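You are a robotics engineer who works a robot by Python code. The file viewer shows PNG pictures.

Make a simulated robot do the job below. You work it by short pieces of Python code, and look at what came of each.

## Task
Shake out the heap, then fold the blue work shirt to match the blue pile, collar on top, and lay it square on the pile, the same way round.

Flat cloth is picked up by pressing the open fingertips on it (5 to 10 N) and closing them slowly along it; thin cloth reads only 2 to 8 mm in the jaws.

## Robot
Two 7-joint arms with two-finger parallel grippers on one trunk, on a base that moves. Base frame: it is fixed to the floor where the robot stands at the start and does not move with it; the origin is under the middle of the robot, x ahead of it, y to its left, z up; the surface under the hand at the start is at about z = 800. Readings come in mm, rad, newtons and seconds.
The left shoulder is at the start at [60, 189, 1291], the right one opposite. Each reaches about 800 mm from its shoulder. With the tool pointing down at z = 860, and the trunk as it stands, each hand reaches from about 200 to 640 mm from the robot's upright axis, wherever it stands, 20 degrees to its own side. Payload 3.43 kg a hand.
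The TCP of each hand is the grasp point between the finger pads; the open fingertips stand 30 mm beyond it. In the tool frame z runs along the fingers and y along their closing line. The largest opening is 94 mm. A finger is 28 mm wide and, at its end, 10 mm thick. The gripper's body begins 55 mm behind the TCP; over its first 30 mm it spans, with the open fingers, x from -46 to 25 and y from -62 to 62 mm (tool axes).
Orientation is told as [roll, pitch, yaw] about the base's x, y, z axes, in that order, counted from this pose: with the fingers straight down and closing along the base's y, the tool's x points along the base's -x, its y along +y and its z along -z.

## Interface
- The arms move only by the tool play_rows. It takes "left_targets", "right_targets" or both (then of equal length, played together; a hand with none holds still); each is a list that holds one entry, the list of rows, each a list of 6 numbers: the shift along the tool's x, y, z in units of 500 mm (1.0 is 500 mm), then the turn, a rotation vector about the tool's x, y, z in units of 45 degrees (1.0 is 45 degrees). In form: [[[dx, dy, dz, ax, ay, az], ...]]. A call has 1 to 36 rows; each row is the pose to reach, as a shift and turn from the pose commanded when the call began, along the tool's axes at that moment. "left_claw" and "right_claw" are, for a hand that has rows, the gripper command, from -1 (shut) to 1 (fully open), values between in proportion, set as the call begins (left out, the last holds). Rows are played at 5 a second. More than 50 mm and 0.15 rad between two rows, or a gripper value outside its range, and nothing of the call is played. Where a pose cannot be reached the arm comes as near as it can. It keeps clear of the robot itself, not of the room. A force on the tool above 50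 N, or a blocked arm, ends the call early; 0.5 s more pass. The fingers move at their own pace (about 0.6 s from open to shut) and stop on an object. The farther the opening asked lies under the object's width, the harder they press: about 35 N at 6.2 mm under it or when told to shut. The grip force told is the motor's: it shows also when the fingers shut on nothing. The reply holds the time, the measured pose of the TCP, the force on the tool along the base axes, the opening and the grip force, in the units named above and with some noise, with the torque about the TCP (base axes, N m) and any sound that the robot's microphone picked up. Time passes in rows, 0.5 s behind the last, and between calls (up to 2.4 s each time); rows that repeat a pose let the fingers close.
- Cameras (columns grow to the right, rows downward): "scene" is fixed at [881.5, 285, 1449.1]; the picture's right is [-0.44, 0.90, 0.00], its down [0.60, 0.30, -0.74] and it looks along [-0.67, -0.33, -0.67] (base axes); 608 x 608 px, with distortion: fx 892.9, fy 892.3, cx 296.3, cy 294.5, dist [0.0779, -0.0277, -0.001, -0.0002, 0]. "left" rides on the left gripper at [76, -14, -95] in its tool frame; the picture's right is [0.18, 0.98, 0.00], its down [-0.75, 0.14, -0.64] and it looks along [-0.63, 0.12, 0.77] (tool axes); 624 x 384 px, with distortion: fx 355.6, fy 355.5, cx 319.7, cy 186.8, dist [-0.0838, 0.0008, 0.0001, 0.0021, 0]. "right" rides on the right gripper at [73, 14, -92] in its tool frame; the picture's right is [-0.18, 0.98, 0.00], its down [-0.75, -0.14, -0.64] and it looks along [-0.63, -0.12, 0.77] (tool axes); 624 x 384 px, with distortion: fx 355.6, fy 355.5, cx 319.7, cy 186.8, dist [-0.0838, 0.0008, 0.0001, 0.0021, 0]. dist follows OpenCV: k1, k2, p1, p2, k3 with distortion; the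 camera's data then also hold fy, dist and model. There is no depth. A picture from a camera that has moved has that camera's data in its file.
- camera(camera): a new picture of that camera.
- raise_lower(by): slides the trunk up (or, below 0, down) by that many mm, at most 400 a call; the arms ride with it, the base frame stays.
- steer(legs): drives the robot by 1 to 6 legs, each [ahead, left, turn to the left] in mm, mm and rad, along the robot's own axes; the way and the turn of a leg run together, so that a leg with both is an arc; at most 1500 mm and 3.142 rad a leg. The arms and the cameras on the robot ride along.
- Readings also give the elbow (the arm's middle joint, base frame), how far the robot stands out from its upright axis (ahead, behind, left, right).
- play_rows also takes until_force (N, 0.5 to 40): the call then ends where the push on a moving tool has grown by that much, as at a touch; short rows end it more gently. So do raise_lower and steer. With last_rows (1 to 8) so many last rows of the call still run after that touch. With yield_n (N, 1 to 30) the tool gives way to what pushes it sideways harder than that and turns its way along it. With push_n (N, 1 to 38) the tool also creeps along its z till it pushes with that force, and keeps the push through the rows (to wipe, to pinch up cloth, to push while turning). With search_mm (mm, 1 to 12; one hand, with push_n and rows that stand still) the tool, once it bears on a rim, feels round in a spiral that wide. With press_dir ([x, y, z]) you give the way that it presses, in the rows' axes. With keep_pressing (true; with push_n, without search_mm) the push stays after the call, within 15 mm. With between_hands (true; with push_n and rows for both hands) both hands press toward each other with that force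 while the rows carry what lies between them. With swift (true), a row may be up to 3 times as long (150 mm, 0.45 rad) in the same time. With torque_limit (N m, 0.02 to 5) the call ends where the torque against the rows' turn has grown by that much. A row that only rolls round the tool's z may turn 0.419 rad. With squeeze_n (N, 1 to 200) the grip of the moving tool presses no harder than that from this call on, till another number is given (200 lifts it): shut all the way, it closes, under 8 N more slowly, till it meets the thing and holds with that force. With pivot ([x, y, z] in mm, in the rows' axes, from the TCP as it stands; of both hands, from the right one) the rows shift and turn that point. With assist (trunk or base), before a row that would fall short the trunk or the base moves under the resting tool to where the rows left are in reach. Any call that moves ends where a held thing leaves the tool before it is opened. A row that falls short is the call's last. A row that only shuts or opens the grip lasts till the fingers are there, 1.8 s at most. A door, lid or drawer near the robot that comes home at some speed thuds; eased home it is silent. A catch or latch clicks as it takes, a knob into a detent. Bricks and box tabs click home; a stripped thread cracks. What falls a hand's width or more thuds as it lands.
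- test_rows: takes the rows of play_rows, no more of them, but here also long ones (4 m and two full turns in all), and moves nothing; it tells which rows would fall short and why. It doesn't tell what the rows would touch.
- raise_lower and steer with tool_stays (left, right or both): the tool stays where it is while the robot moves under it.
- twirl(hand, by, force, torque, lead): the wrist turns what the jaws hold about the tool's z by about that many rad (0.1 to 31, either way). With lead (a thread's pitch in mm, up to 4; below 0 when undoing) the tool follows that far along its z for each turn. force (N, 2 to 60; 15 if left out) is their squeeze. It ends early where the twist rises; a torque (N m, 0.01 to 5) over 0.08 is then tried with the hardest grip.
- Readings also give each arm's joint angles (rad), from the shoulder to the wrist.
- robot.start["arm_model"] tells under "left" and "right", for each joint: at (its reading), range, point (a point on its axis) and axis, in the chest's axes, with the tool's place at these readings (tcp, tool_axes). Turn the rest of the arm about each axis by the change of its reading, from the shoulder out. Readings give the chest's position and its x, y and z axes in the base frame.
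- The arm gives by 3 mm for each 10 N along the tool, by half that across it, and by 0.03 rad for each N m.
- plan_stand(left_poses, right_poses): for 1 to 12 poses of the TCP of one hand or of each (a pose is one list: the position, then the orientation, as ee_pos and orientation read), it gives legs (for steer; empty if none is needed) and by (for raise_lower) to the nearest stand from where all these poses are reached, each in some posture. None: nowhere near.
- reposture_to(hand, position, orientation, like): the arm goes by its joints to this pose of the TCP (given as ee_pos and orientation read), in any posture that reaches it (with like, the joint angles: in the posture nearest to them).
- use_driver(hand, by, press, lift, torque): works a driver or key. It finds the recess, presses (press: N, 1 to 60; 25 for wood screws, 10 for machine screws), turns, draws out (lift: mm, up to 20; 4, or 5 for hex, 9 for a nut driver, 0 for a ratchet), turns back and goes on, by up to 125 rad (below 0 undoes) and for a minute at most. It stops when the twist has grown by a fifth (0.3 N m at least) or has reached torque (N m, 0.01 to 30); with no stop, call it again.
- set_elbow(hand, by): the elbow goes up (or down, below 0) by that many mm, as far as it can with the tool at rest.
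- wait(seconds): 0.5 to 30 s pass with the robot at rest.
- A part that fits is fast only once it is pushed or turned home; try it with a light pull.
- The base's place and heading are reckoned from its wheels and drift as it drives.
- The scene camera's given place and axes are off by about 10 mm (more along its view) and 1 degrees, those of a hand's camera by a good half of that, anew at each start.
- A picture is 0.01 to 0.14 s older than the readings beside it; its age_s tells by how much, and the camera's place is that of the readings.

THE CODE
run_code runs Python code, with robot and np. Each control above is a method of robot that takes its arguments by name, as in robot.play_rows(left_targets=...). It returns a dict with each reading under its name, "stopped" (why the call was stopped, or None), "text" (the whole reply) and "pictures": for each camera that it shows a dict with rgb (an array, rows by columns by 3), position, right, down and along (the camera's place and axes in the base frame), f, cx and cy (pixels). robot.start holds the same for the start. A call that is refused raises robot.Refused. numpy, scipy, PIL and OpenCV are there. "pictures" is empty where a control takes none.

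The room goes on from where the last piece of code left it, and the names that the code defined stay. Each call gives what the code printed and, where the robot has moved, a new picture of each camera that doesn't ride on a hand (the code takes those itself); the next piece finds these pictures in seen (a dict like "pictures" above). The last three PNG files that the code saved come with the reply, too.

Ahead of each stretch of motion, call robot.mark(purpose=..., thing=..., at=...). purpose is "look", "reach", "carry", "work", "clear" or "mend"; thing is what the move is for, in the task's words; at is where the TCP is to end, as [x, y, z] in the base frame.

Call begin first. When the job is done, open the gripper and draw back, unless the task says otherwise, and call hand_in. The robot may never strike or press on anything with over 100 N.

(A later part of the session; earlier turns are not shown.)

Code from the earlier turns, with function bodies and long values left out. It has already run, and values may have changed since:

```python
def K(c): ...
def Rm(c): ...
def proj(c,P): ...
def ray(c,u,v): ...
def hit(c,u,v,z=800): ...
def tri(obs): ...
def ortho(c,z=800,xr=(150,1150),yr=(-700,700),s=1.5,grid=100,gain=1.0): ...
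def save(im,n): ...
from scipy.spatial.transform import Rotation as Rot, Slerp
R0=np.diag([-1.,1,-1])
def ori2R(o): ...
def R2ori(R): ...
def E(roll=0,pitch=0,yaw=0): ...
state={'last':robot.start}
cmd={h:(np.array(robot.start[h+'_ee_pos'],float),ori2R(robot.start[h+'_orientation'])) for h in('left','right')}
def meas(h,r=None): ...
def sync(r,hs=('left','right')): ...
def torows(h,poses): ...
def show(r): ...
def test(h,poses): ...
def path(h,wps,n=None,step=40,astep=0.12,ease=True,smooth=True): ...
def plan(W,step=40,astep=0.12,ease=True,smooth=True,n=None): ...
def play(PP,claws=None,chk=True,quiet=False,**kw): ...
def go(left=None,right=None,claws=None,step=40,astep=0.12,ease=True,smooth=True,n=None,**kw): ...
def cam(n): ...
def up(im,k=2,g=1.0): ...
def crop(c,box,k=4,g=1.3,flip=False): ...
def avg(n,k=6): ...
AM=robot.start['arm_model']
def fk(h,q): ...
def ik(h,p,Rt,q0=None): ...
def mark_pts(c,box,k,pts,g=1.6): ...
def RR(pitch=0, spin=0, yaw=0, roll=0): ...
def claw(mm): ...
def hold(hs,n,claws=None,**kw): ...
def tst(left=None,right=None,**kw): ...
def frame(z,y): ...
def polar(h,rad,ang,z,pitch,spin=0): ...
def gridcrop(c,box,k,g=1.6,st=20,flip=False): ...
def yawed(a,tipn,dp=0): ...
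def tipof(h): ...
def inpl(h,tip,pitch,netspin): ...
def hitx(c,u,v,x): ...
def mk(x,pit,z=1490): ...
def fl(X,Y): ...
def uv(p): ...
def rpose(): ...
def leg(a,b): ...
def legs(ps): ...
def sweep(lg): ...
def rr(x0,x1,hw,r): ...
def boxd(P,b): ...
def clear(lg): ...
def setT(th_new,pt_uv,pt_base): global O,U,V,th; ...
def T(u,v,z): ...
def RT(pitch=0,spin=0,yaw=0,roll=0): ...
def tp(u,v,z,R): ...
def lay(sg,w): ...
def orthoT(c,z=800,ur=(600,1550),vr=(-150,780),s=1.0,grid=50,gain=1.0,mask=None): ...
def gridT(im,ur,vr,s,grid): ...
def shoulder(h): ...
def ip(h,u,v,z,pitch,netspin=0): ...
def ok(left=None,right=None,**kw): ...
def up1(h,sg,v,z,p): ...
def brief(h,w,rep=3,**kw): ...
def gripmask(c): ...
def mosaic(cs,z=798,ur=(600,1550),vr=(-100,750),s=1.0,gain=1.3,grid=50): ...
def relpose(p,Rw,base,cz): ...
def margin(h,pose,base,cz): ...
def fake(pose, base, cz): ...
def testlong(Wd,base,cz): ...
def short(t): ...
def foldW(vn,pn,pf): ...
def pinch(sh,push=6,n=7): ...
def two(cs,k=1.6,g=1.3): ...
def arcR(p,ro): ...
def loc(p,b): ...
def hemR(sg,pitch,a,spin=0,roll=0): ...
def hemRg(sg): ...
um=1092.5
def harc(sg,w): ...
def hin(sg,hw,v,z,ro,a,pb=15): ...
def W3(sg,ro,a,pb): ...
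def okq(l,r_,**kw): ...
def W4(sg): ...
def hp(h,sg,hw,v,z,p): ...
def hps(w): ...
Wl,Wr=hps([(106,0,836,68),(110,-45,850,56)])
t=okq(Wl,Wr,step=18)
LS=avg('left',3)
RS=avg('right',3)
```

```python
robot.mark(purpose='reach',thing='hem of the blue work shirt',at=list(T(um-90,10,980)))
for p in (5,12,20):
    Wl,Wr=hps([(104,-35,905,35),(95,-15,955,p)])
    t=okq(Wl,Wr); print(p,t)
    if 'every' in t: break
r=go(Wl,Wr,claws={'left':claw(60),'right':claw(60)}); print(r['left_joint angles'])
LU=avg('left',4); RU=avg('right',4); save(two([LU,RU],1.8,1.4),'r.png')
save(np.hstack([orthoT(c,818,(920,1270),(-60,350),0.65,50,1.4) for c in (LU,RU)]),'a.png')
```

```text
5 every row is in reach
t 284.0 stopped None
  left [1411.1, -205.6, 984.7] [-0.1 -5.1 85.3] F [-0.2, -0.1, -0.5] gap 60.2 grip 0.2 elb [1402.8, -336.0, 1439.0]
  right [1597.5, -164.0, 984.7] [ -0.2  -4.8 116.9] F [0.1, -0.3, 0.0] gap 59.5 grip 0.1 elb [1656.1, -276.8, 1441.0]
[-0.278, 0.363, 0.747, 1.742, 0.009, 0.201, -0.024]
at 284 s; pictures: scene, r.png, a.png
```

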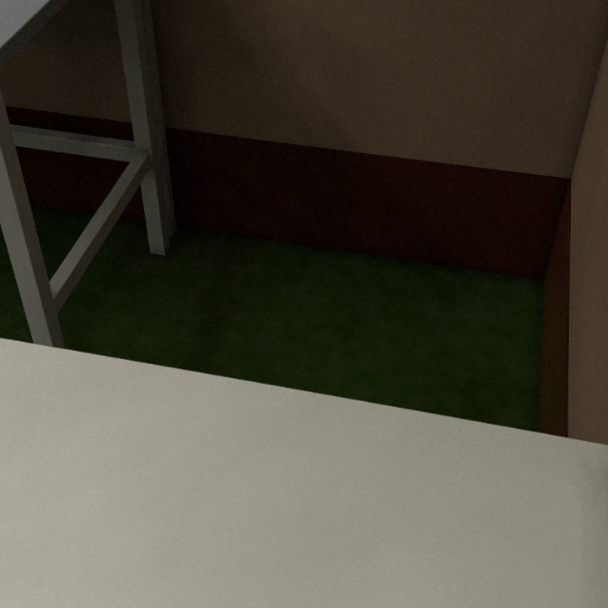

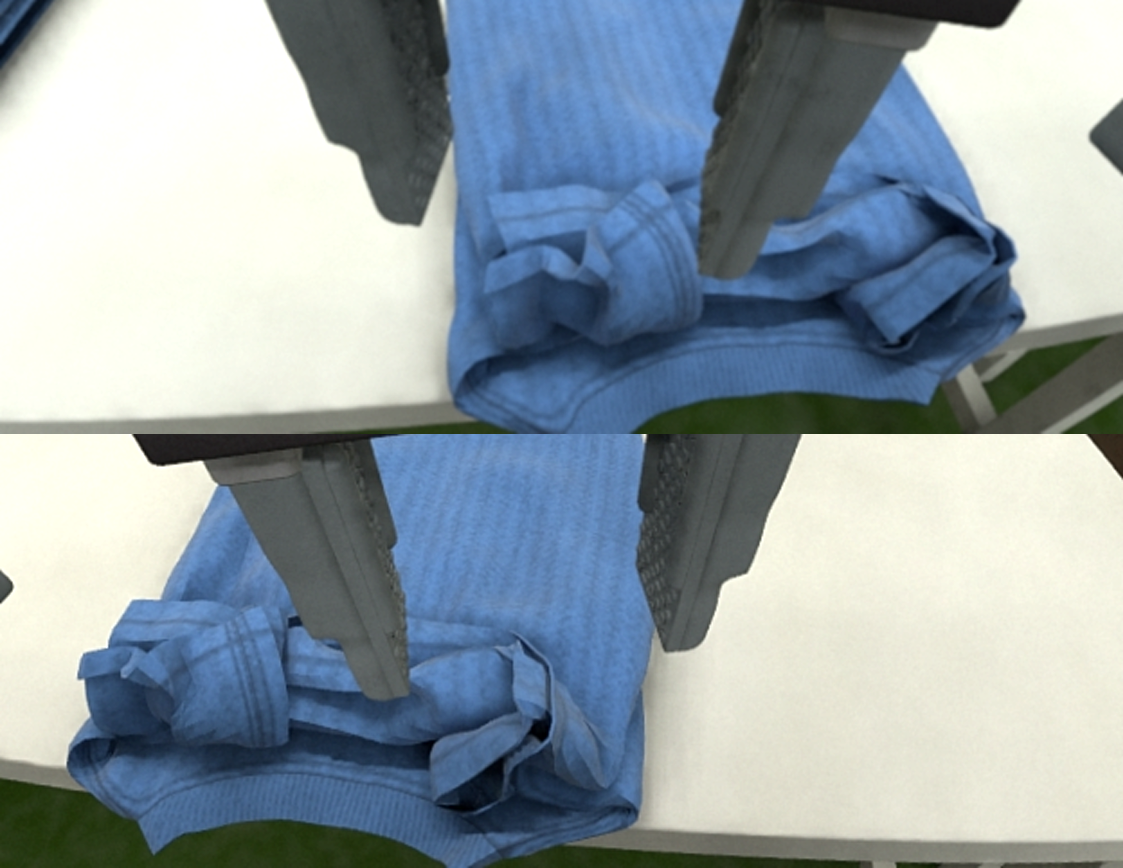

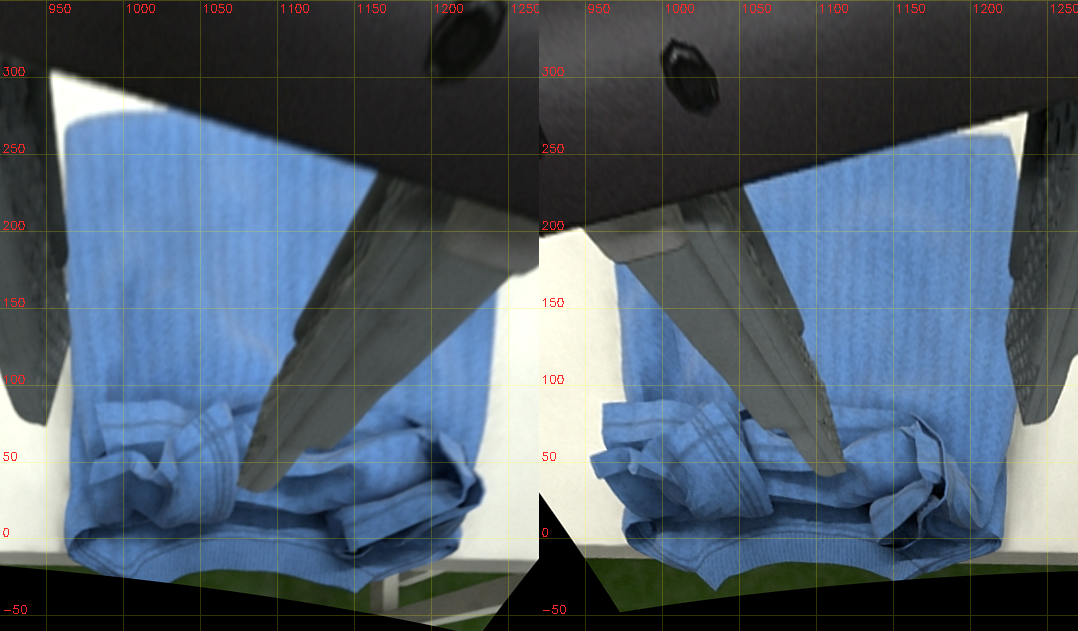

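```python
def px(X,Y,k=1.8): return (623-X/k,240-Y/k)
for n,a,b in [('flap corner',(655,180),(272,605)),('hem left',(492,195),(135,602)),('outer hem left',(487,262),(82,652)),('right peak',(915,182),(513,632)),('flap low',(703,322),(287,745)),('right dog ear',(838,290),(432,742)),('collar R',(932,403),(447,868)),('left shoulder',(452,395),(68,765)),('right shoulder',(1025,320),(640,815))]:
    p,e=tri([(LU,*px(*a)),(RU,*px(b[0],b[1]-434))]); print(n,uv(p),np.round(e,1))
print('table edge',[uv(hit(LU,*px(*q),799)) for q in[(100,412),(440,400),(1100,318)]],[uv(hit(RU,*px(q[0],q[1]-434),799)) for q in[(20,760),(660,828),(1100,840)]])
```

```text
flap corner [1057.   67.  847.] [0.4 0.4]
hem left [985.  70. 841.] [0.5 0.5]
outer hem left [981.  35. 847.] [1.1 1.1]
right peak [1168.   47.  860.] [3.2 3.2]
flap low [1071.   16.  814.] [2. 2.]
right dog ear [1135.   20.  818.] [1.7 1.7]
collar R [1150.  -33.  823.] [3.6 3.6]
left shoulder [962.   3. 798.] [2.1 2.1]
right shoulder [1222.   -4.  813.] [2.5 2.5]
table edge [array([814.,   3., 799.]), array([957.,  -2., 799.]), array([1275.,   -8.,  799.])] [array([936.,   4., 799.]), array([ 1.231e+03, -1.000e+00,  7.990e+02]), array([1423.,   -4.,  799.])]
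at 284 s; pictures: none, as the robot has not moved
```

```python
robot.mark(purpose='mend',thing='hem of the blue work shirt (stroke it flat)',at=list(T(um-80,-55,850)))
um=1093
def st(sg): return [tp(um+sg*80,v,z,RT(p,0,sg*6)) for v,z,p in [(80,900,6),(108,850,6),(100,833,6),(55,830,6),(10,822,8),(-40,815,10),(-70,835,12),(-72,900,12)]]
t=okq(st(-1),st(1),step=20); print(t)
if 'every' in t:
    r=go(st(-1),st(1),step=20)
    LU=avg('left',4); RU=avg('right',4); save(two([LU,RU],1.8,1.4),'r.png')
    save(np.hstack([orthoT(c,812,(920,1270),(-90,320),0.65,50,1.4) for c in (LU,RU)]),'a.png')
```

```text
every row is in reach
t 291.3 stopped None
  left [1439.2, -261.4, 928.7] [ -0.1 -11.8  96.4] F [-0.2, -0.1, -0.5] gap 60.2 grip 0.1 elb [1425.8, -383.1, 1391.1]
  right [1596.4, -226.4, 929.6] [  0.  -11.8 108.7] F [-0.1, -0.2, 0.1] gap 59.5 grip 0.0 elb [1657.9, -332.8, 1391.0]
at 291 s; pictures: scene, r.png, a.png
```

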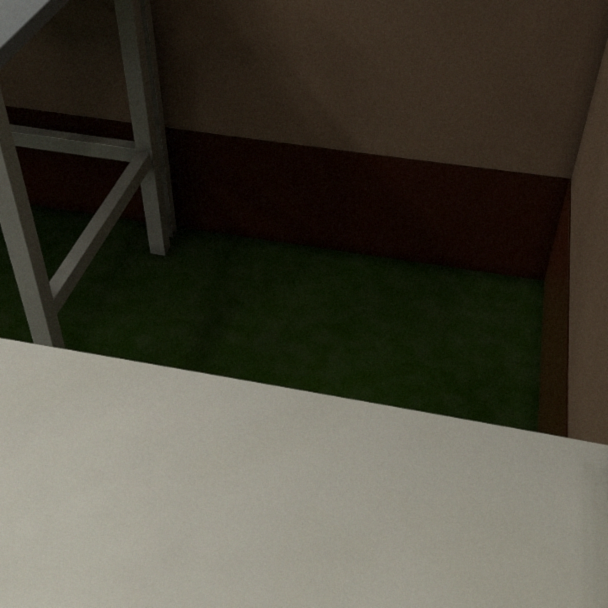

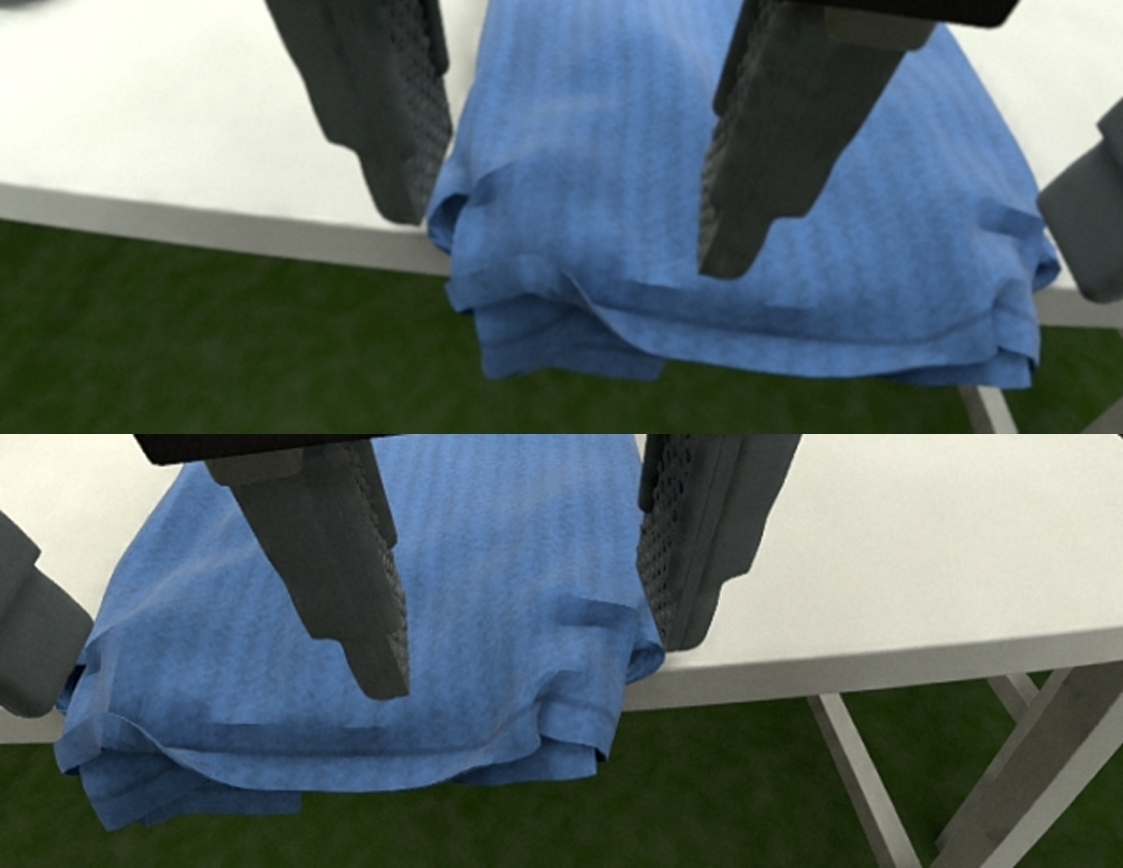

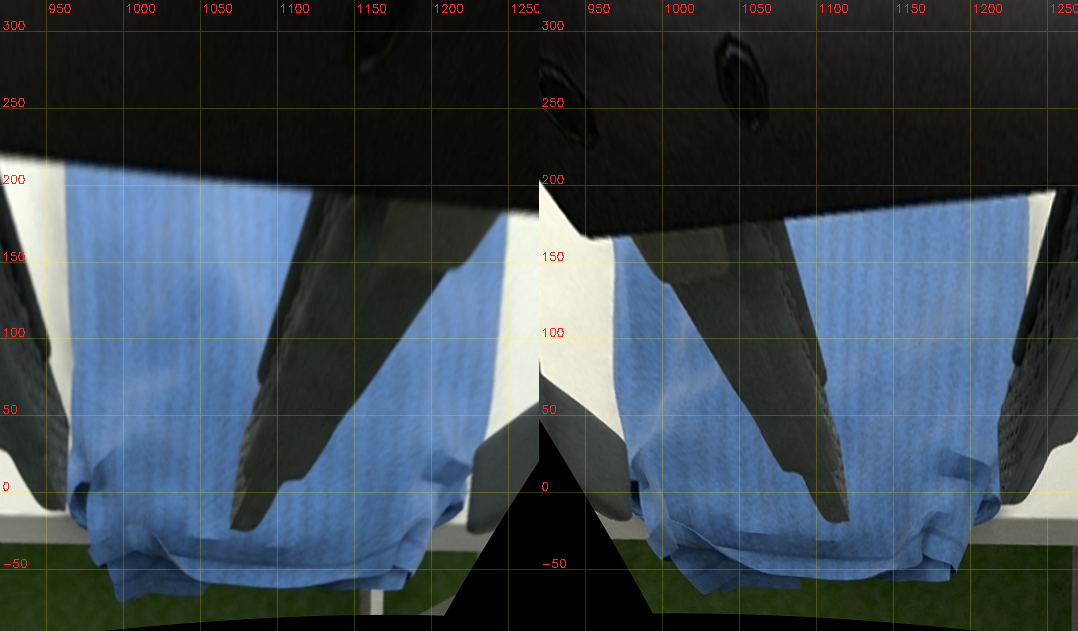

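```python
for n,a,b in [('L flap inner',(660,378),(298,810)),('L flap outer',(487,378),(108,830)),('L outer layer',(455,310),(62,772)),('curl',(565,275),(105,713)),('R inner layer',(1030,387),(595,773)),('R outer layer',(1040,367),(608,760)),('R kink',(995,345),(540,735)),('L sh',(440,250),(58,708))]:
    p,e=tri([(LU,*px(*a)),(RU,*px(b[0],b[1]-434))]); print(n,uv(p),np.round(e,1))
# base hem edge by epipolar match
cur=np.array([(165,745),(205,772),(250,786),(330,792),(400,790),(450,782),(490,766),(530,745)],float)
cur=np.vstack([np.linspace(cur[i],cur[i+1],12) for i in range(len(cur)-1)])
for a in [(620,335),(660,355),(740,367),(820,374),(900,375),(950,365)]:
    for z in (770,785,800,815):
        q=proj(RU,hit(LU,*px(*a),z))[0]; Q=np.array([(623-q[0])*1.8,(240-q[1])*1.8+434]); print(round(np.linalg.norm(cur-Q,axis=1).min()),uv(hit(LU,*px(*a),z)),end=' ')
    print()
print('table edge',[uv(hit(LU,*px(*q),799)) for q in[(100,195),(400,225)]],[uv(hit(RU,*px(q[0],q[1]-434),799)) for q in[(680,668),(1100,628)]])
```

```text
L flap inner [1065.  -30.  751.] [2.4 2.4]
L flap outer [993. -44. 765.] [2.7 2.7]
L outer layer [979. -30. 787.] [1.9 1.9]
curl [1020.  -36.  828.] [4. 4.]
R inner layer [1187.  -57.  807.] [2.8 2.8]
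R outer layer [1191.  -52.  809.] [1.3 1.3]
R kink [1169.  -49.  820.] [2.7 2.7]
L sh [968.  -5. 795.] [3.4 3.4]
3 [1045.  -26.  770.] 11 [1043.  -35.  785.] 24 [1041.  -44.  800.] 43 [1040.  -53.  815.] 
13 [1061.  -34.  770.] 16 [1058.  -42.  785.] 26 [1055.  -51.  800.] 38 [1053.  -60.  815.] 
11 [1093.  -36.  770.] 12 [1088.  -45.  785.] 16 [1084.  -53.  800.] 21 [1079.  -62.  815.] 
14 [1126.  -37.  770.] 12 [1119.  -46.  785.] 12 [1112.  -54.  800.] 13 [1105.  -63.  815.] 
34 [1160.  -36.  770.] 25 [1151.  -45.  785.] 16 [1142.  -53.  800.] 11 [1133.  -62.  815.] 
55 [1184.  -31.  770.] 37 [1173.  -40.  785.] 25 [1163.  -48.  800.] 12 [1152.  -57.  815.] 
table edge [array([816.,  -2., 799.]), array([951.,  -2., 799.])] [array([1228.,   -6.,  799.]), array([1420.,   -9.,  799.])]
at 291 s; pictures: none, as the robot has not moved
```

```python
robot.mark(purpose='reach',thing='hem of the blue work shirt',at=list(T(1002,-56,797)))
r=robot.steer(legs=[[-120,0,0]]); sync(r); print(rpose())
def hq(h,u,v,z,p,spin=90):
    P=T(u,v,z); d=P-shoulder(h); Rn=RR(p,-spin if h=='left' else spin,np.degrees(np.arctan2(d[1],d[0]))); return (P-30*Rn[:,2],Rn)
Wl=[hq('left',1000,-150,870,50,45),hq('left',996,-85,796,88)]; Wr=[hq('right',1184,-150,870,50,45),hq('right',1186,-85,806,86)]
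t=okq(Wl,Wr,astep=0.135); print(t)
if 'every' in t:
    r=go(Wl,Wr,astep=0.135,claws={'left':claw(84),'right':claw(64)}); print(r['left_joint angles'])
    LV=avg('left',4); RV=avg('right',4)
    save(np.hstack([up(np.ascontiguousarray(np.rot90(LV['rgb'][:250,90:540],-1)),2,1.6),up(np.ascontiguousarray(np.rot90(RV['rgb'][:250,90:540],1)),2,1.6)]),'r.png')
```

```text
[1087.54530118 -528.92731739    1.56283384]
left row 7, 8, 9, 10, 11, 12, 13, 14, 15, 16, 17, 18 (row 7: joint 3, 5 at its end ; short by 3.0 mm / right row 7, 8, 9, 10, 11, 12, 13, 14, 15, 16, 17, 18 (row 7: joint 3, 5 at its end ; short by 4.0 m
at 293 s; pictures: scene
```

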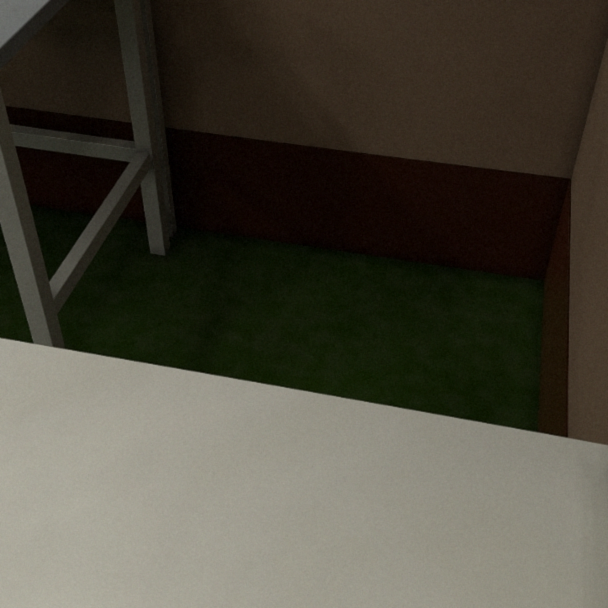

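```python
print(state['last']['left_joint angles'],state['last']['right_joint angles'])
for p0 in (8,2,-4):
    Wl=[hq('left',1008,-175,900,p0,8),hq('left',1000,-140,865,45,45),hq('left',996,-85,796,88)]; Wr=[hq('right',1178,-175,900,p0,8),hq('right',1184,-140,865,45,45),hq('right',1186,-85,806,86)]
    t=okq(Wl,Wr,astep=0.135); print(p0,t)
    if 'every' in t: break
if 'every' in t:
    r=go(Wl,Wr,astep=0.135,claws={'left':claw(84),'right':claw(64)}); print(r['left_joint angles'])
    LV=avg('left',4); RV=avg('right',4)
    def side(Lc,Rc,k=2,g=1.6): return np.hstack([up(np.ascontiguousarray(np.rot90(Lc['rgb'][:250,90:540],1)),k,g),up(np.ascontiguousarray(np.rot90(Rc['rgb'][:250,90:540],-1)),k,g)])
    save(side(LV,RV),'r.png')
```

```text
[-0.435, 0.068, 1.456, 1.447, -1.913, 0.072, 2.241] [-0.419, 0.052, 1.475, 1.438, -1.934, 0.068, 2.234]
8 left row 8, 9, 10, 11, 12, 13, 14, 15, 16, 17, 18, 19 (row 8: joint 3, 5 at its end ; short by 10.0  / right row 8, 9, 10, 11, 12, 13, 14, 15, 16, 17, 18, 19 (row 8: joint 3, 5 at its end ; short by 10.0
2 left row 9, 10, 11, 12, 13, 14, 15, 16, 17, 18, 19, 20 (row 9: joint 3, 5 at its end ; short by 6.0  / right row 9, 10, 11, 12, 13, 14, 15, 16, 17, 18, 19, 20 (row 9: joint 3, 5 at its end ; short by 6.0
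-4 left row 10, 11, 12, 13, 14, 15, 16, 17, 18, 19, 20, 21 (row 10: joint 3, 5 at its end ; short by 5. / right row 10, 11, 12, 13, 14, 15, 16, 17, 18, 19, 20, 21 (row 10: joint 3, 5 at its end ; short by 5
at 293 s; pictures: scene
```

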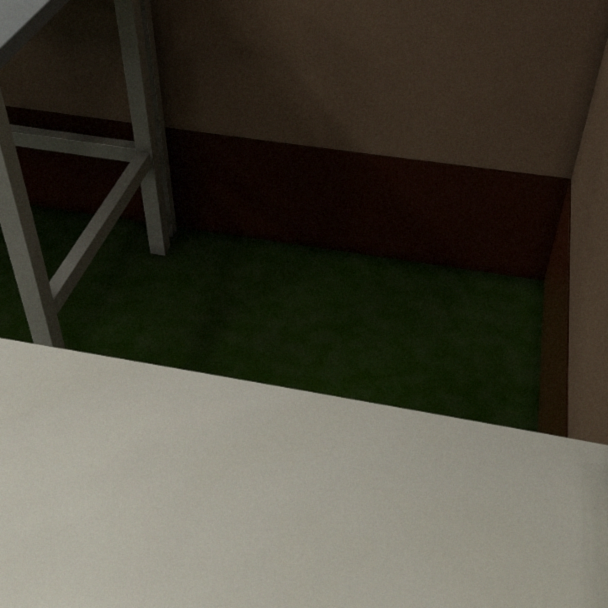

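```python
def chestT():
    r=state['last']; return np.array(r['chest position']),np.array(r['chest axes']).T
def ikw(h,pose,q0):
    c,A=chestT(); return ik(h,A.T@(pose[0]-c),A.T@pose[1],np.array(q0,float))
def jpath(h,q1):
    c,A=chestT(); q0=np.array(state['last'][h+'_joint angles']); out=[]
    for f in np.linspace(0,1,7):
        p,R_,pts=fk(h,q0+(q1-q0)*f); off=np.array([76,-14 if h=='left' else 14,-95.]); out.append((uv(c+A@(p+30*R_[:,2])),uv(c+A@(p+R_@off))))
    return out
tg={'left':hq('left',996,-100,796,88),'right':hq('right',1186,-100,806,86)}; Q={}
for h in tg:
    Q[h],e=ikw(h,tg[h],[-0.3,1.1,1.4,1.1,0,-1.7,-1.57]); print(h,Q[h].round(2),e); print(jpath(h,Q[h]))
```

```text
left [-0.25  1.73  1.04  0.64 -0.   -1.8  -1.57] 2.389621843501778e-05
[(array([1012., -193.,  901.]), array([1015., -294., 1007.])), (array([1065., -227.,  857.]), array([1016., -301.,  974.])), (array([1124., -223.,  831.]), array([1025., -288.,  919.])), (array([1158., -183.,  814.]), array([1035., -255.,  850.])), (array([1147., -129.,  802.]), array([1023., -207.,  792.])), (array([1087.,  -93.,  793.]), array([ 968., -175.,  769.])), (array([ 996., -100.,  796.]), array([ 891., -202.,  786.]))]
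right [-0.25  1.63  1.11  0.7   0.   -1.79 -1.57] 1.9386376970907957e-05
[(array([1172., -192.,  901.]), array([1169., -294., 1007.])), (array([1119., -229.,  859.]), array([1168., -304.,  976.])), (array([1061., -228.,  836.]), array([1159., -293.,  924.])), (array([1027., -189.,  822.]), array([1149., -262.,  858.])), (array([1038., -135.,  811.]), array([1161., -214.,  804.])), (array([1097.,  -96.,  803.]), array([1215., -181.,  782.])), (array([1186., -100.,  806.]), array([1290., -204.,  801.]))]
at 293 s; pictures: none, as the robot has not moved
```

```python
for v0,p0 in ((-130,-6),(-150,-14),(-120,-14),(-150,-24)):
    Wl=[hq('left',1004,v0,900,p0,8),hq('left',1000,-135,865,45,45),hq('left',996,-85,796,88)]; Wr=[hq('right',1182,v0,900,p0,8),hq('right',1184,-135,865,45,45),hq('right',1186,-85,806,86)]
    t=okq(Wl,Wr,astep=0.135); print(v0,p0,t)
    if 'every' in t: break
def side(Lc,Rc,k=2,g=1.6): return np.hstack([up(np.ascontiguousarray(np.rot90(Lc['rgb'][:250,90:540],1)),k,g),up(np.ascontiguousarray(np.rot90(Rc['rgb'][:250,90:540],-1)),k,g)])
if 'every' in t:
    r=go(Wl,Wr,astep=0.135,claws={'left':claw(84),'right':claw(64)}); print(r['left_joint angles'])
    LV=avg('left',4); RV=avg('right',4)
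    save(side(LV,RV),'r.png')
```

```text
-130 -6 left row 3, 9, 11, 12, 13, 14, 15, 16, 17, 18, 19, 20, 21 (row 3: the arm can't take that pose from  / right row 3, 9, 11, 12, 13, 14, 15, 16, 17, 18, 19, 20, 21 (row 3: the arm can't take that pose from
-150 -14 left row 3, 11, 13, 14, 15, 16, 17, 18, 19, 20, 21, 22, 23 (row 3: the arm can't take that pose from / right row 3, 11, 13, 14, 15, 16, 17, 18, 19, 20, 21, 22, 23 (row 3: the arm can't take that pose fro
-120 -14 left row 3, 11, 12, 13, 14, 15, 16, 17, 18, 19, 20, 21, 22, 23 (row 3: the arm can't take that pose  / right row 3, 11, 12, 13, 14, 15, 16, 17, 18, 19, 20, 21, 22, 23 (row 3: the arm can't take that pose
-150 -24 left row 3, 13, 15, 16, 17, 18, 19, 20, 21, 22, 23, 24, 25 (row 3: the arm can't take that pose from / right row 3, 15, 16, 17, 18, 19, 20, 21, 22, 23, 24, 25 (row 3: the arm can't take that pose from th
at 293 s; pictures: scene
```

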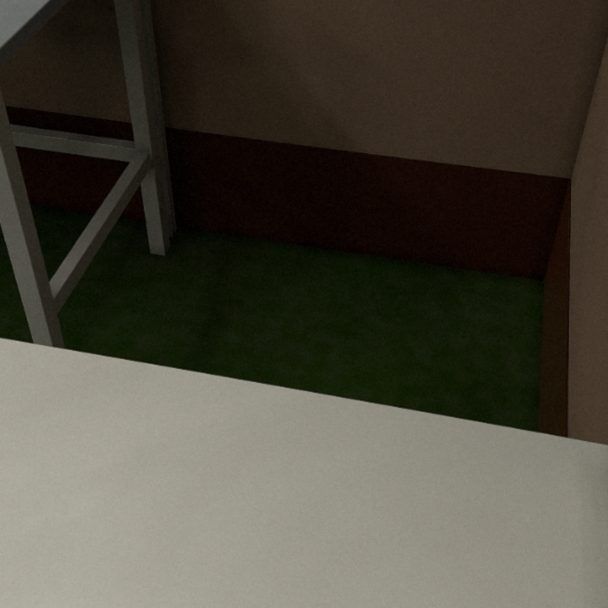

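```python
r=state['last']; show(r)
print({k:v for k,v in r.items() if k not in('pictures','text')})
for h in('left','right'):
    print(h, np.round(AM[h]['range'],2).tolist())
Lc=avg('left');Rc=avg('right')
save(np.vstack([up(Lc['rgb'],1.6,1.3),up(Rc['rgb'],1.6,1.3)]),'a.png')
```

```text
t 293.0 stopped None
  left [1464.7, -378.7, 929.7] [  0.  -11.9  96.4] F [-0.5, -0.2, -0.3] gap 60.2 grip 0.1 elb [1451.0, -498.9, 1391.2]
  right [1621.5, -343.7, 929.4] [  0.  -12.1 108.7] F [0.2, -0.3, 0.4] gap 59.5 grip 0.1 elb [1683.1, -450.0, 1390.0]
{'stopped': None, 't': 293.0, 'left_ee_pos': [1464.7, -378.7, 929.7], 'left_orientation': [0.0, -0.208, 1.683], 'left_wrist_force': [-0.5, -0.2, -0.3], 'left_torque': [0.05, -0.05, 0.0], 'left_finger_gap': 60.2, 'left_grip_force': 0.1, 'left_joint angles': [-0.435, 0.068, 1.456, 1.447, -1.913, 0.072, 2.241], 'left_elbow': [1451.0, -498.9, 1391.2], 'right_ee_pos': [1621.5, -343.7, 929.4], 'right_orientation': [0.0, -0.211, 1.897], 'right_wrist_force': [0.2, -0.3, 0.4], 'right_torque': [0.04, 0.03, -0.01], 'right_finger_gap': 59.5, 'right_grip_force': 0.1, 'right_joint angles': [-0.419, 0.052, 1.475, 1.438, -1.934, 0.068, 2.234], 'right_elbow': [1683.1, -450.0, 1390.0], 'trunk travel left (down, up)': [-831.0, 159.0], 'robot x, y, heading': [1611.0, -686.3, 1.781], 'stands out': [370.0, 260.0, 280.0, 280.0], 'chest position': [1610.8, -684.9, 1259.1], 'chest axes': [[-0.2108, 0.9775, 0.0004], [-0.9775, -0.2108, 0.0], [0.0001, -0.0004, 1.0]]}
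left [[-2.25, 2.25], [-0.31, 2.71], [-0.45, 1.66], [0.03, 2.57], [-2.86, 2.86], [-2.01, 0.96], [-3.0, 3.0]]
right [[-2.25, 2.25], [-0.31, 2.71], [-0.45, 1.66], [0.03, 2.57], [-2.86, 2.86], [-2.01, 0.96], [-3.0, 3.0]]
at 293 s; pictures: a.png
```

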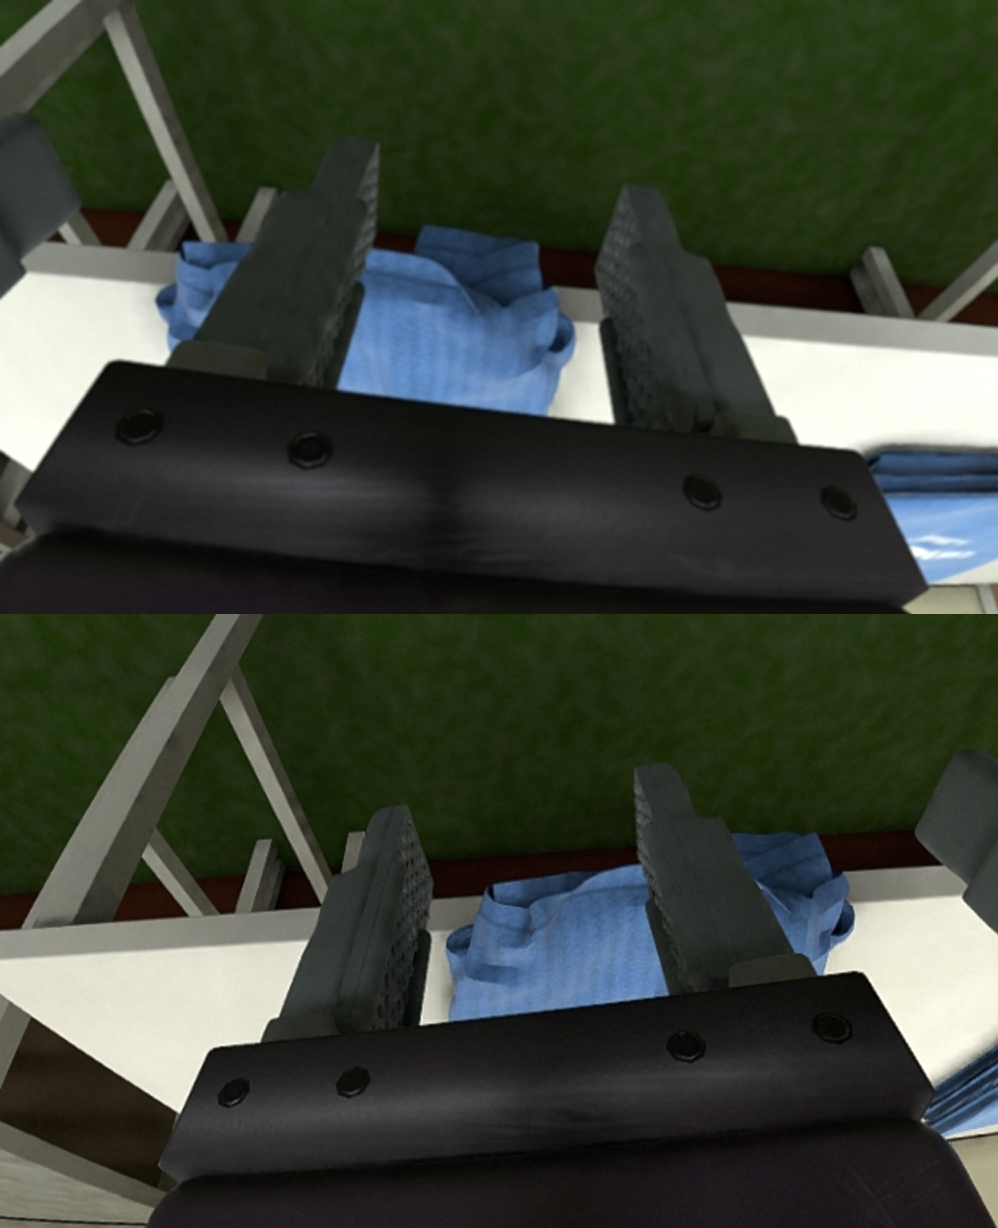

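```python
np.set_printoptions(suppress=True,precision=2,linewidth=160)
for h,u in(('left',990),('right',1192)):
    for p,sp in((35,60),(45,90),(55,90)):
        pose=hq(h,u,-150,880,p,sp)
        q,e=ikw(h,pose,[-0.3,0.5,1.2,1.3,0,-0.7,-1.2])
        print(h,p,sp,q,round(e,2))
        for a,b in jpath(h,q): print('    ',a.round(),b.round())
for h,u in(('left',1000),('right',1183)):
    for v in(-90,-26):
        print(h,v,ikw(h,hq(h,u,v,800,88),[-0.25,1.7,1.05,0.67,0,-1.8,-1.57]))
```

```text
left 35 60 [-0.27  0.39  1.36  1.58 -0.   -0.79 -1.05] 0.0
     [1012. -193.  901.] [1015. -294. 1007.]
     [1023. -228.  887.] [ 999. -314. 1004.]
     [1042. -244.  881.] [ 989. -320.  994.]
     [1058. -237.  879.] [ 980. -313.  977.]
     [1059. -212.  878.] [ 966. -293.  959.]
     [1037. -179.  878.] [ 941. -266.  948.]
     [ 990. -150.  880.] [ 902. -242.  954.]
left 45 90 [-0.27  0.45  1.48  1.5  -0.   -1.06 -1.57] 0.0
     [1012. -193.  901.] [1015. -294. 1007.]
     [1029. -240.  881.] [ 995. -320. 1000.]
     [1057. -260.  874.] [ 982. -327.  982.]
     [1078. -252.  873.] [ 974. -314.  956.]
     [1078. -221.  874.] [ 961. -285.  935.]
     [1049. -181.  875.] [ 932. -248.  933.]
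     [ 990. -150.  880.] [ 890. -224.  958.]
left 55 90 [-0.27  0.57  1.56  1.38 -0.   -1.32 -1.57] 0.0
     [1012. -193.  901.] [1015. -294. 1007.]
     [1036. -249.  876.] [ 997. -325.  995.]
     [1072. -272.  868.] [ 989. -335.  972.]
     [1097. -260.  867.] [ 986. -324.  939.]
     [1095. -223.  868.] [ 973. -292.  912.]
     [1058. -180.  871.] [ 937. -254.  909.]
     [ 990. -150.  880.] [ 887. -235.  940.]
right 35 60 [-0.27  0.39  1.36  1.57  0.   -0.79 -1.05] 0.0
     [1172. -192.  901.] [1169. -294. 1007.]
     [1159. -227.  887.] [1183. -314. 1004.]
     [1139. -243.  881.] [1193. -320.  994.]
     [1123. -236.  879.] [1201. -313.  977.]
     [1122. -211.  879.] [1214. -294.  959.]
     [1145. -178.  879.] [1239. -267.  948.]
     [1192. -150.  880.] [1278. -244.  954.]
right 45 90 [-0.27  0.45  1.47  1.5   0.   -1.06 -1.57] 0.0
     [1172. -192.  901.] [1169. -294. 1007.]
     [1152. -239.  882.] [1188. -320.  999.]
     [1124. -260.  875.] [1199. -327.  982.]
     [1102. -250.  874.] [1206. -315.  956.]
     [1102. -219.  874.] [1219. -285.  935.]
     [1133. -180.  875.] [1249. -249.  933.]
     [1192. -150.  880.] [1291. -226.  958.]
right 55 90 [-0.27  0.57  1.56  1.37  0.   -1.32 -1.57] 0.0
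     [1172. -192.  901.] [1169. -294. 1007.]
     [1145. -248.  876.] [1185. -325.  995.]
     [1109. -271.  868.] [1192. -335.  971.]
     [1083. -259.  868.] [1194. -324.  939.]
     [1085. -222.  869.] [1207. -292.  912.]
     [1123. -179.  872.] [1243. -255.  910.]
     [1192. -150.  880.] [1294. -237.  940.]
left -90 (array([-0.25,  1.71,  1.03,  0.66, -0.  , -1.78, -1.57]), np.float64(6.297294203551724e-07))
left -26 (array([-0.22,  1.73,  0.9 ,  0.6 , -0.  , -1.62, -1.57]), np.float64(4.21418242532813e-06))
right -90 (array([-0.25,  1.71,  1.03,  0.66,  0.  , -1.78, -1.57]), np.float64(6.403234368374672e-07))
right -26 (array([-0.22,  1.73,  0.89,  0.6 ,  0.  , -1.61, -1.57]), np.float64(4.255630572669498e-06))
at 293 s; pictures: none, as the robot has not moved
```

```python
def bodypts(p,R_,h):
    pts=[[x,y,z] for x in(-46,25) for y in(-62,0,62) for z in(-55,-85,-140)]+[[x,y,z] for x in(-14,14) for y in(-45,45) for z in(30,0,-30)]+[[x,y,z] for x in(60,100) for y in(-35,35) for z in(-80,-125)]
    return p+np.array(pts)@R_.T
def sweep(h,q1):
    c,A=chestT(); q0=np.array(state['last'][h+'_joint angles']); o=[]
    for f in np.linspace(0,1,9):
        p,R_,_=fk(h,q0+(q1-q0)*f); B=np.array([uv(x) for x in bodypts(c+A@p,A@R_,h)])
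        o.append(B[:,0].max() if h=='left' else B[:,0].min())
    return np.array(o).round()
for h,sg in(('left',-1),('right',1)):
    for hw,p,sp in((125,18,45),(125,22,60),(135,22,90),(120,25,45),(140,28,60),(120,15,20)):
        pose=hq(h,1091+sg*hw,-175,890,p,sp)
        q,e=ikw(h,pose,[-0.3,0.3,1.4,1.4,0,-0.3,-0.8])
        print(h,hw,p,sp,q,round(e,2),sweep(h,q))
```

```text
left 125 18 45 [-0.22  0.17  1.4   1.55 -0.01 -0.28 -0.78] 0.0 [1076. 1075. 1076. 1076. 1074. 1070. 1062. 1049. 1032.]
left 125 22 60 [-0.22  0.15  1.44  1.56 -0.   -0.4  -1.05] 0.0 [1076. 1077. 1079. 1080. 1078. 1072. 1062. 1045. 1022.]
left 135 22 90 [-0.18  0.15  1.45  1.57 -0.   -0.4  -1.57] 0.0 [1076. 1078. 1079. 1077. 1071. 1060. 1042. 1017. 1006.]
left 120 25 45 [-0.23  0.14  1.48  1.57 -0.   -0.48 -0.78] 0.0 [1076. 1077. 1080. 1083. 1083. 1079. 1070. 1056. 1034.]
left 140 28 60 [-0.17  0.13  1.52  1.58 -0.   -0.57 -1.05] 0.0 [1076. 1077. 1079. 1080. 1078. 1071. 1059. 1038. 1009.]
left 120 15 20 [-0.23  0.19  1.36  1.53 -0.01 -0.2  -0.34] 0.0 [1076. 1074. 1072. 1071. 1070. 1067. 1062. 1054. 1043.]
right 125 18 45 [-0.21  0.17  1.4   1.54  0.   -0.28 -0.79] 0.0 [1107. 1108. 1107. 1107. 1108. 1112. 1120. 1132. 1149.]
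right 125 22 60 [-0.21  0.15  1.44  1.56  0.   -0.39 -1.05] 0.0 [1107. 1106. 1104. 1102. 1104. 1109. 1119. 1136. 1159.]
right 135 22 90 [-0.18  0.15  1.44  1.57  0.   -0.4  -1.57] 0.0 [1107. 1105. 1104. 1105. 1111. 1121. 1139. 1163. 1176.]
right 120 25 45 [-0.23  0.15  1.47  1.56  0.   -0.48 -0.78] 0.0 [1107. 1106. 1102. 1100. 1099. 1102. 1111. 1125. 1147.]
right 140 28 60 [-0.16  0.13  1.52  1.57  0.   -0.57 -1.05] 0.0 [1107. 1106. 1104. 1102. 1103. 1110. 1122. 1142. 1171.]
right 120 15 20 [-0.23  0.19  1.36  1.52  0.   -0.19 -0.35] 0.0 [1107. 1109. 1111. 1111. 1112. 1115. 1120. 1128. 1139.]
at 293 s; pictures: none, as the robot has not moved
```

```python
def rep(h,pose,like):
    R_=pose[1]@R0.T
    e=Rot.from_matrix(R_).as_euler('xyz')
    r=robot.reposture_to(hand=h,position=[float(x) for x in pose[0]],orientation=[float(x) for x in e],like=[float(x) for x in like])
    sync(r,(h,)); return r
# check orientation convention
print(Rot.from_matrix(cmd['left'][1]@R0.T).as_euler('xyz'),state['last']['left_orientation'])
robot.mark(purpose='reach',thing='hem of the blue work shirt',at=[float(x) for x in hq('left',1000,-26,796,88)[0]])
for h,sg in(('left',-1),('right',1)):
    pose=hq(h,1091+sg*135,-175,890,24,90)
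    q,e=ikw(h,pose,[-0.2,0.15,1.45,1.57,0,-0.45,-1.57]); print(q,e,sweep(h,q))
    r=rep(h,pose,q); show(r); print(r[h+'_joint angles'])
Lc=avg('left');Rc=avg('right')
save(np.vstack([up(Lc['rgb'],1.5,1.3),up(Rc['rgb'],1.5,1.3)]),'a.png')
print(okq([hq('left',1000,-95,800,88)],[hq('right',1183,-95,806,88)]))
```

```text
[ 0.   -0.21  1.68] [0.0, -0.208, 1.683]
[-0.18  0.15  1.46  1.58 -0.   -0.46 -1.57] 5.934919160829709e-07 [1076. 1078. 1080. 1079. 1073. 1062. 1044. 1019. 1005.]
t 297.1 stopped None
  left [1405.8, -381.4, 917.0] [23.9  0.   1.3] F [-0.6, -0.3, -0.3] gap 60.2 grip 0.0 elb [1409.1, -513.1, 1372.9]
  right [1620.9, -342.5, 928.9] [  0.  -12.  108.7] F [-0.1, -0.3, 0.6] gap 59.5 grip 0.1 elb [1683.9, -450.9, 1389.9]
[-0.185, -0.017, 1.676, 1.435, -0.003, -0.37, -1.573]
[-0.18  0.16  1.47  1.57  0.   -0.47 -1.57] 6.551414805850628e-07 [1107. 1104. 1102. 1103. 1108. 1119. 1136. 1162. 1177.]
t 300.8 stopped None
  left [1406.2, -381.7, 917.4] [23.9  0.   1.3] F [-0.6, -0.3, -0.1] gap 60.2 grip 0.0 elb [1408.9, -512.1, 1373.8]
  right [1674.9, -322.0, 917.6] [ -23.9    0.  -157.6] F [0.2, -0.3, 0.2] gap 59.5 grip 0.1 elb [1724.9, -444.0, 1374.0]
[-0.175, -0.007, 1.679, 1.421, -0.003, -0.368, -1.571]
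every row is in reach
at 301 s; pictures: scene, a.png
```

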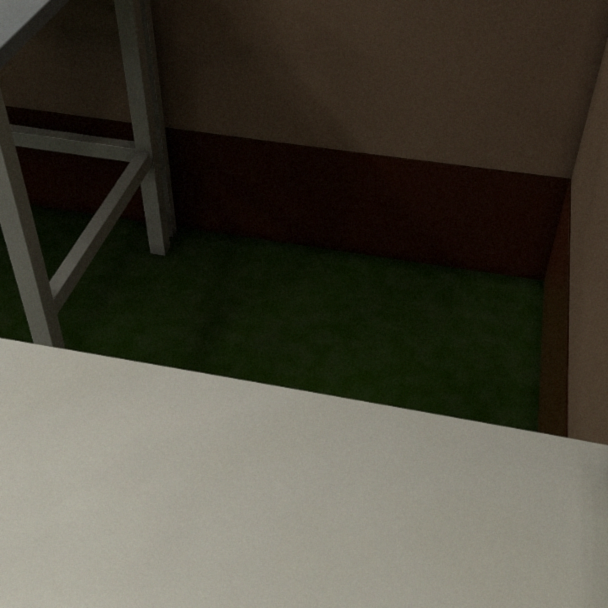

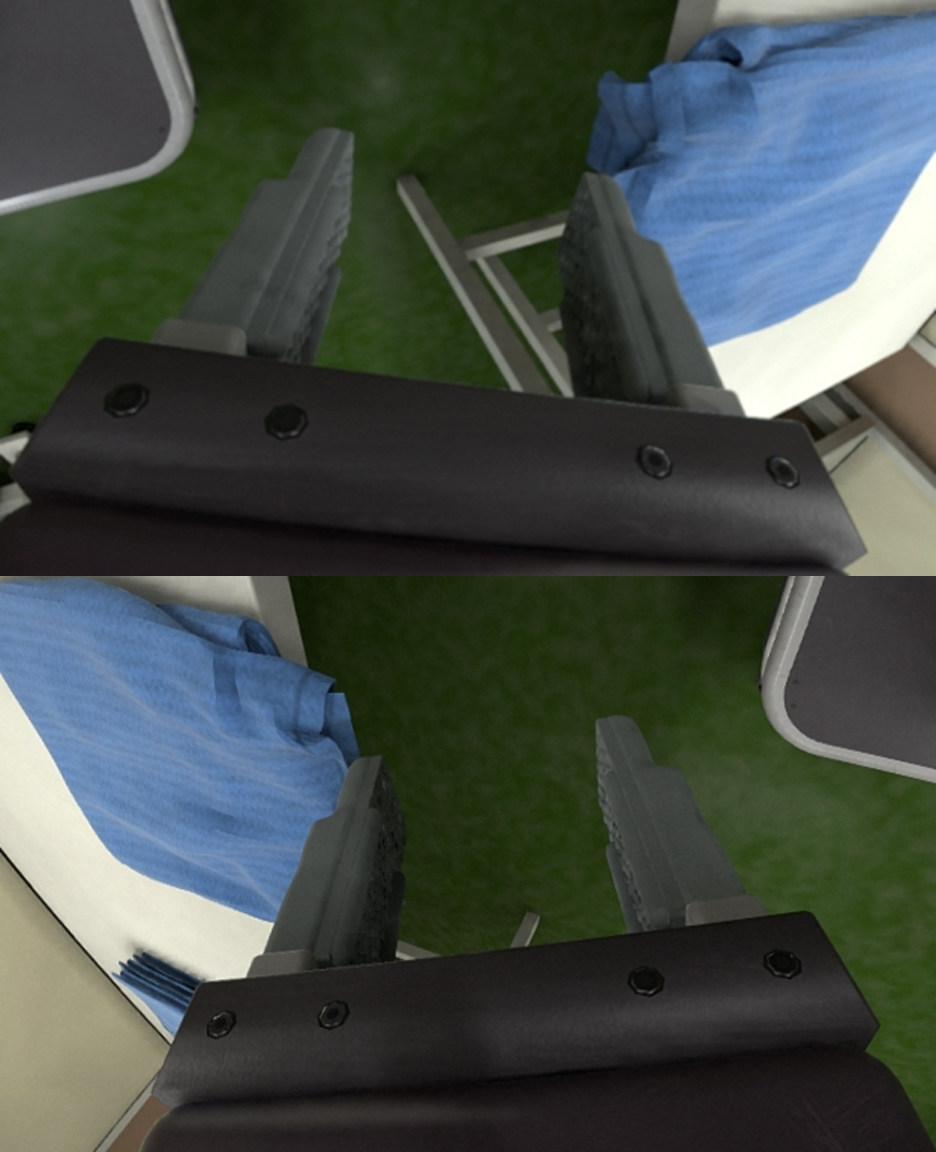

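```python
r=go([hq('left',995,-100,796,88)],[hq('right',1188,-100,804,88)],claws={'left':claw(84),'right':claw(70)})
print(r['left_joint angles'],r['chest position'])
Lc=avg('left');Rc=avg('right')
save(side(Lc,Rc),'a.png')
save(np.vstack([up(Lc['rgb'],1.5,1.3),up(Rc['rgb'],1.5,1.3)]),'b.png')
```

```text
t 303.5 stopped stopped in row 11 (right hand): the arm was blocked; the commanded pose is now the measured one
  left [1426.3, -317.8, 802.1] [86.1 -0.2 -1.7] F [-0.5, -0.7, -0.1] gap 84.3 grip 0.0 elb [1420.8, -508.0, 1089.0]
  right [1631.1, -274.2, 808.7] [ -85.8   -0.1 -154.2] F [-0.3, -0.2, 0.7] gap 69.7 grip 0.1 elb [1711.8, -443.8, 1097.0]
[-0.258, 1.597, 1.339, 0.389, 0.016, -1.686, -1.564] [1610.4, -682.9, 1255.1]
at 304 s; pictures: scene, a.png, b.png
```

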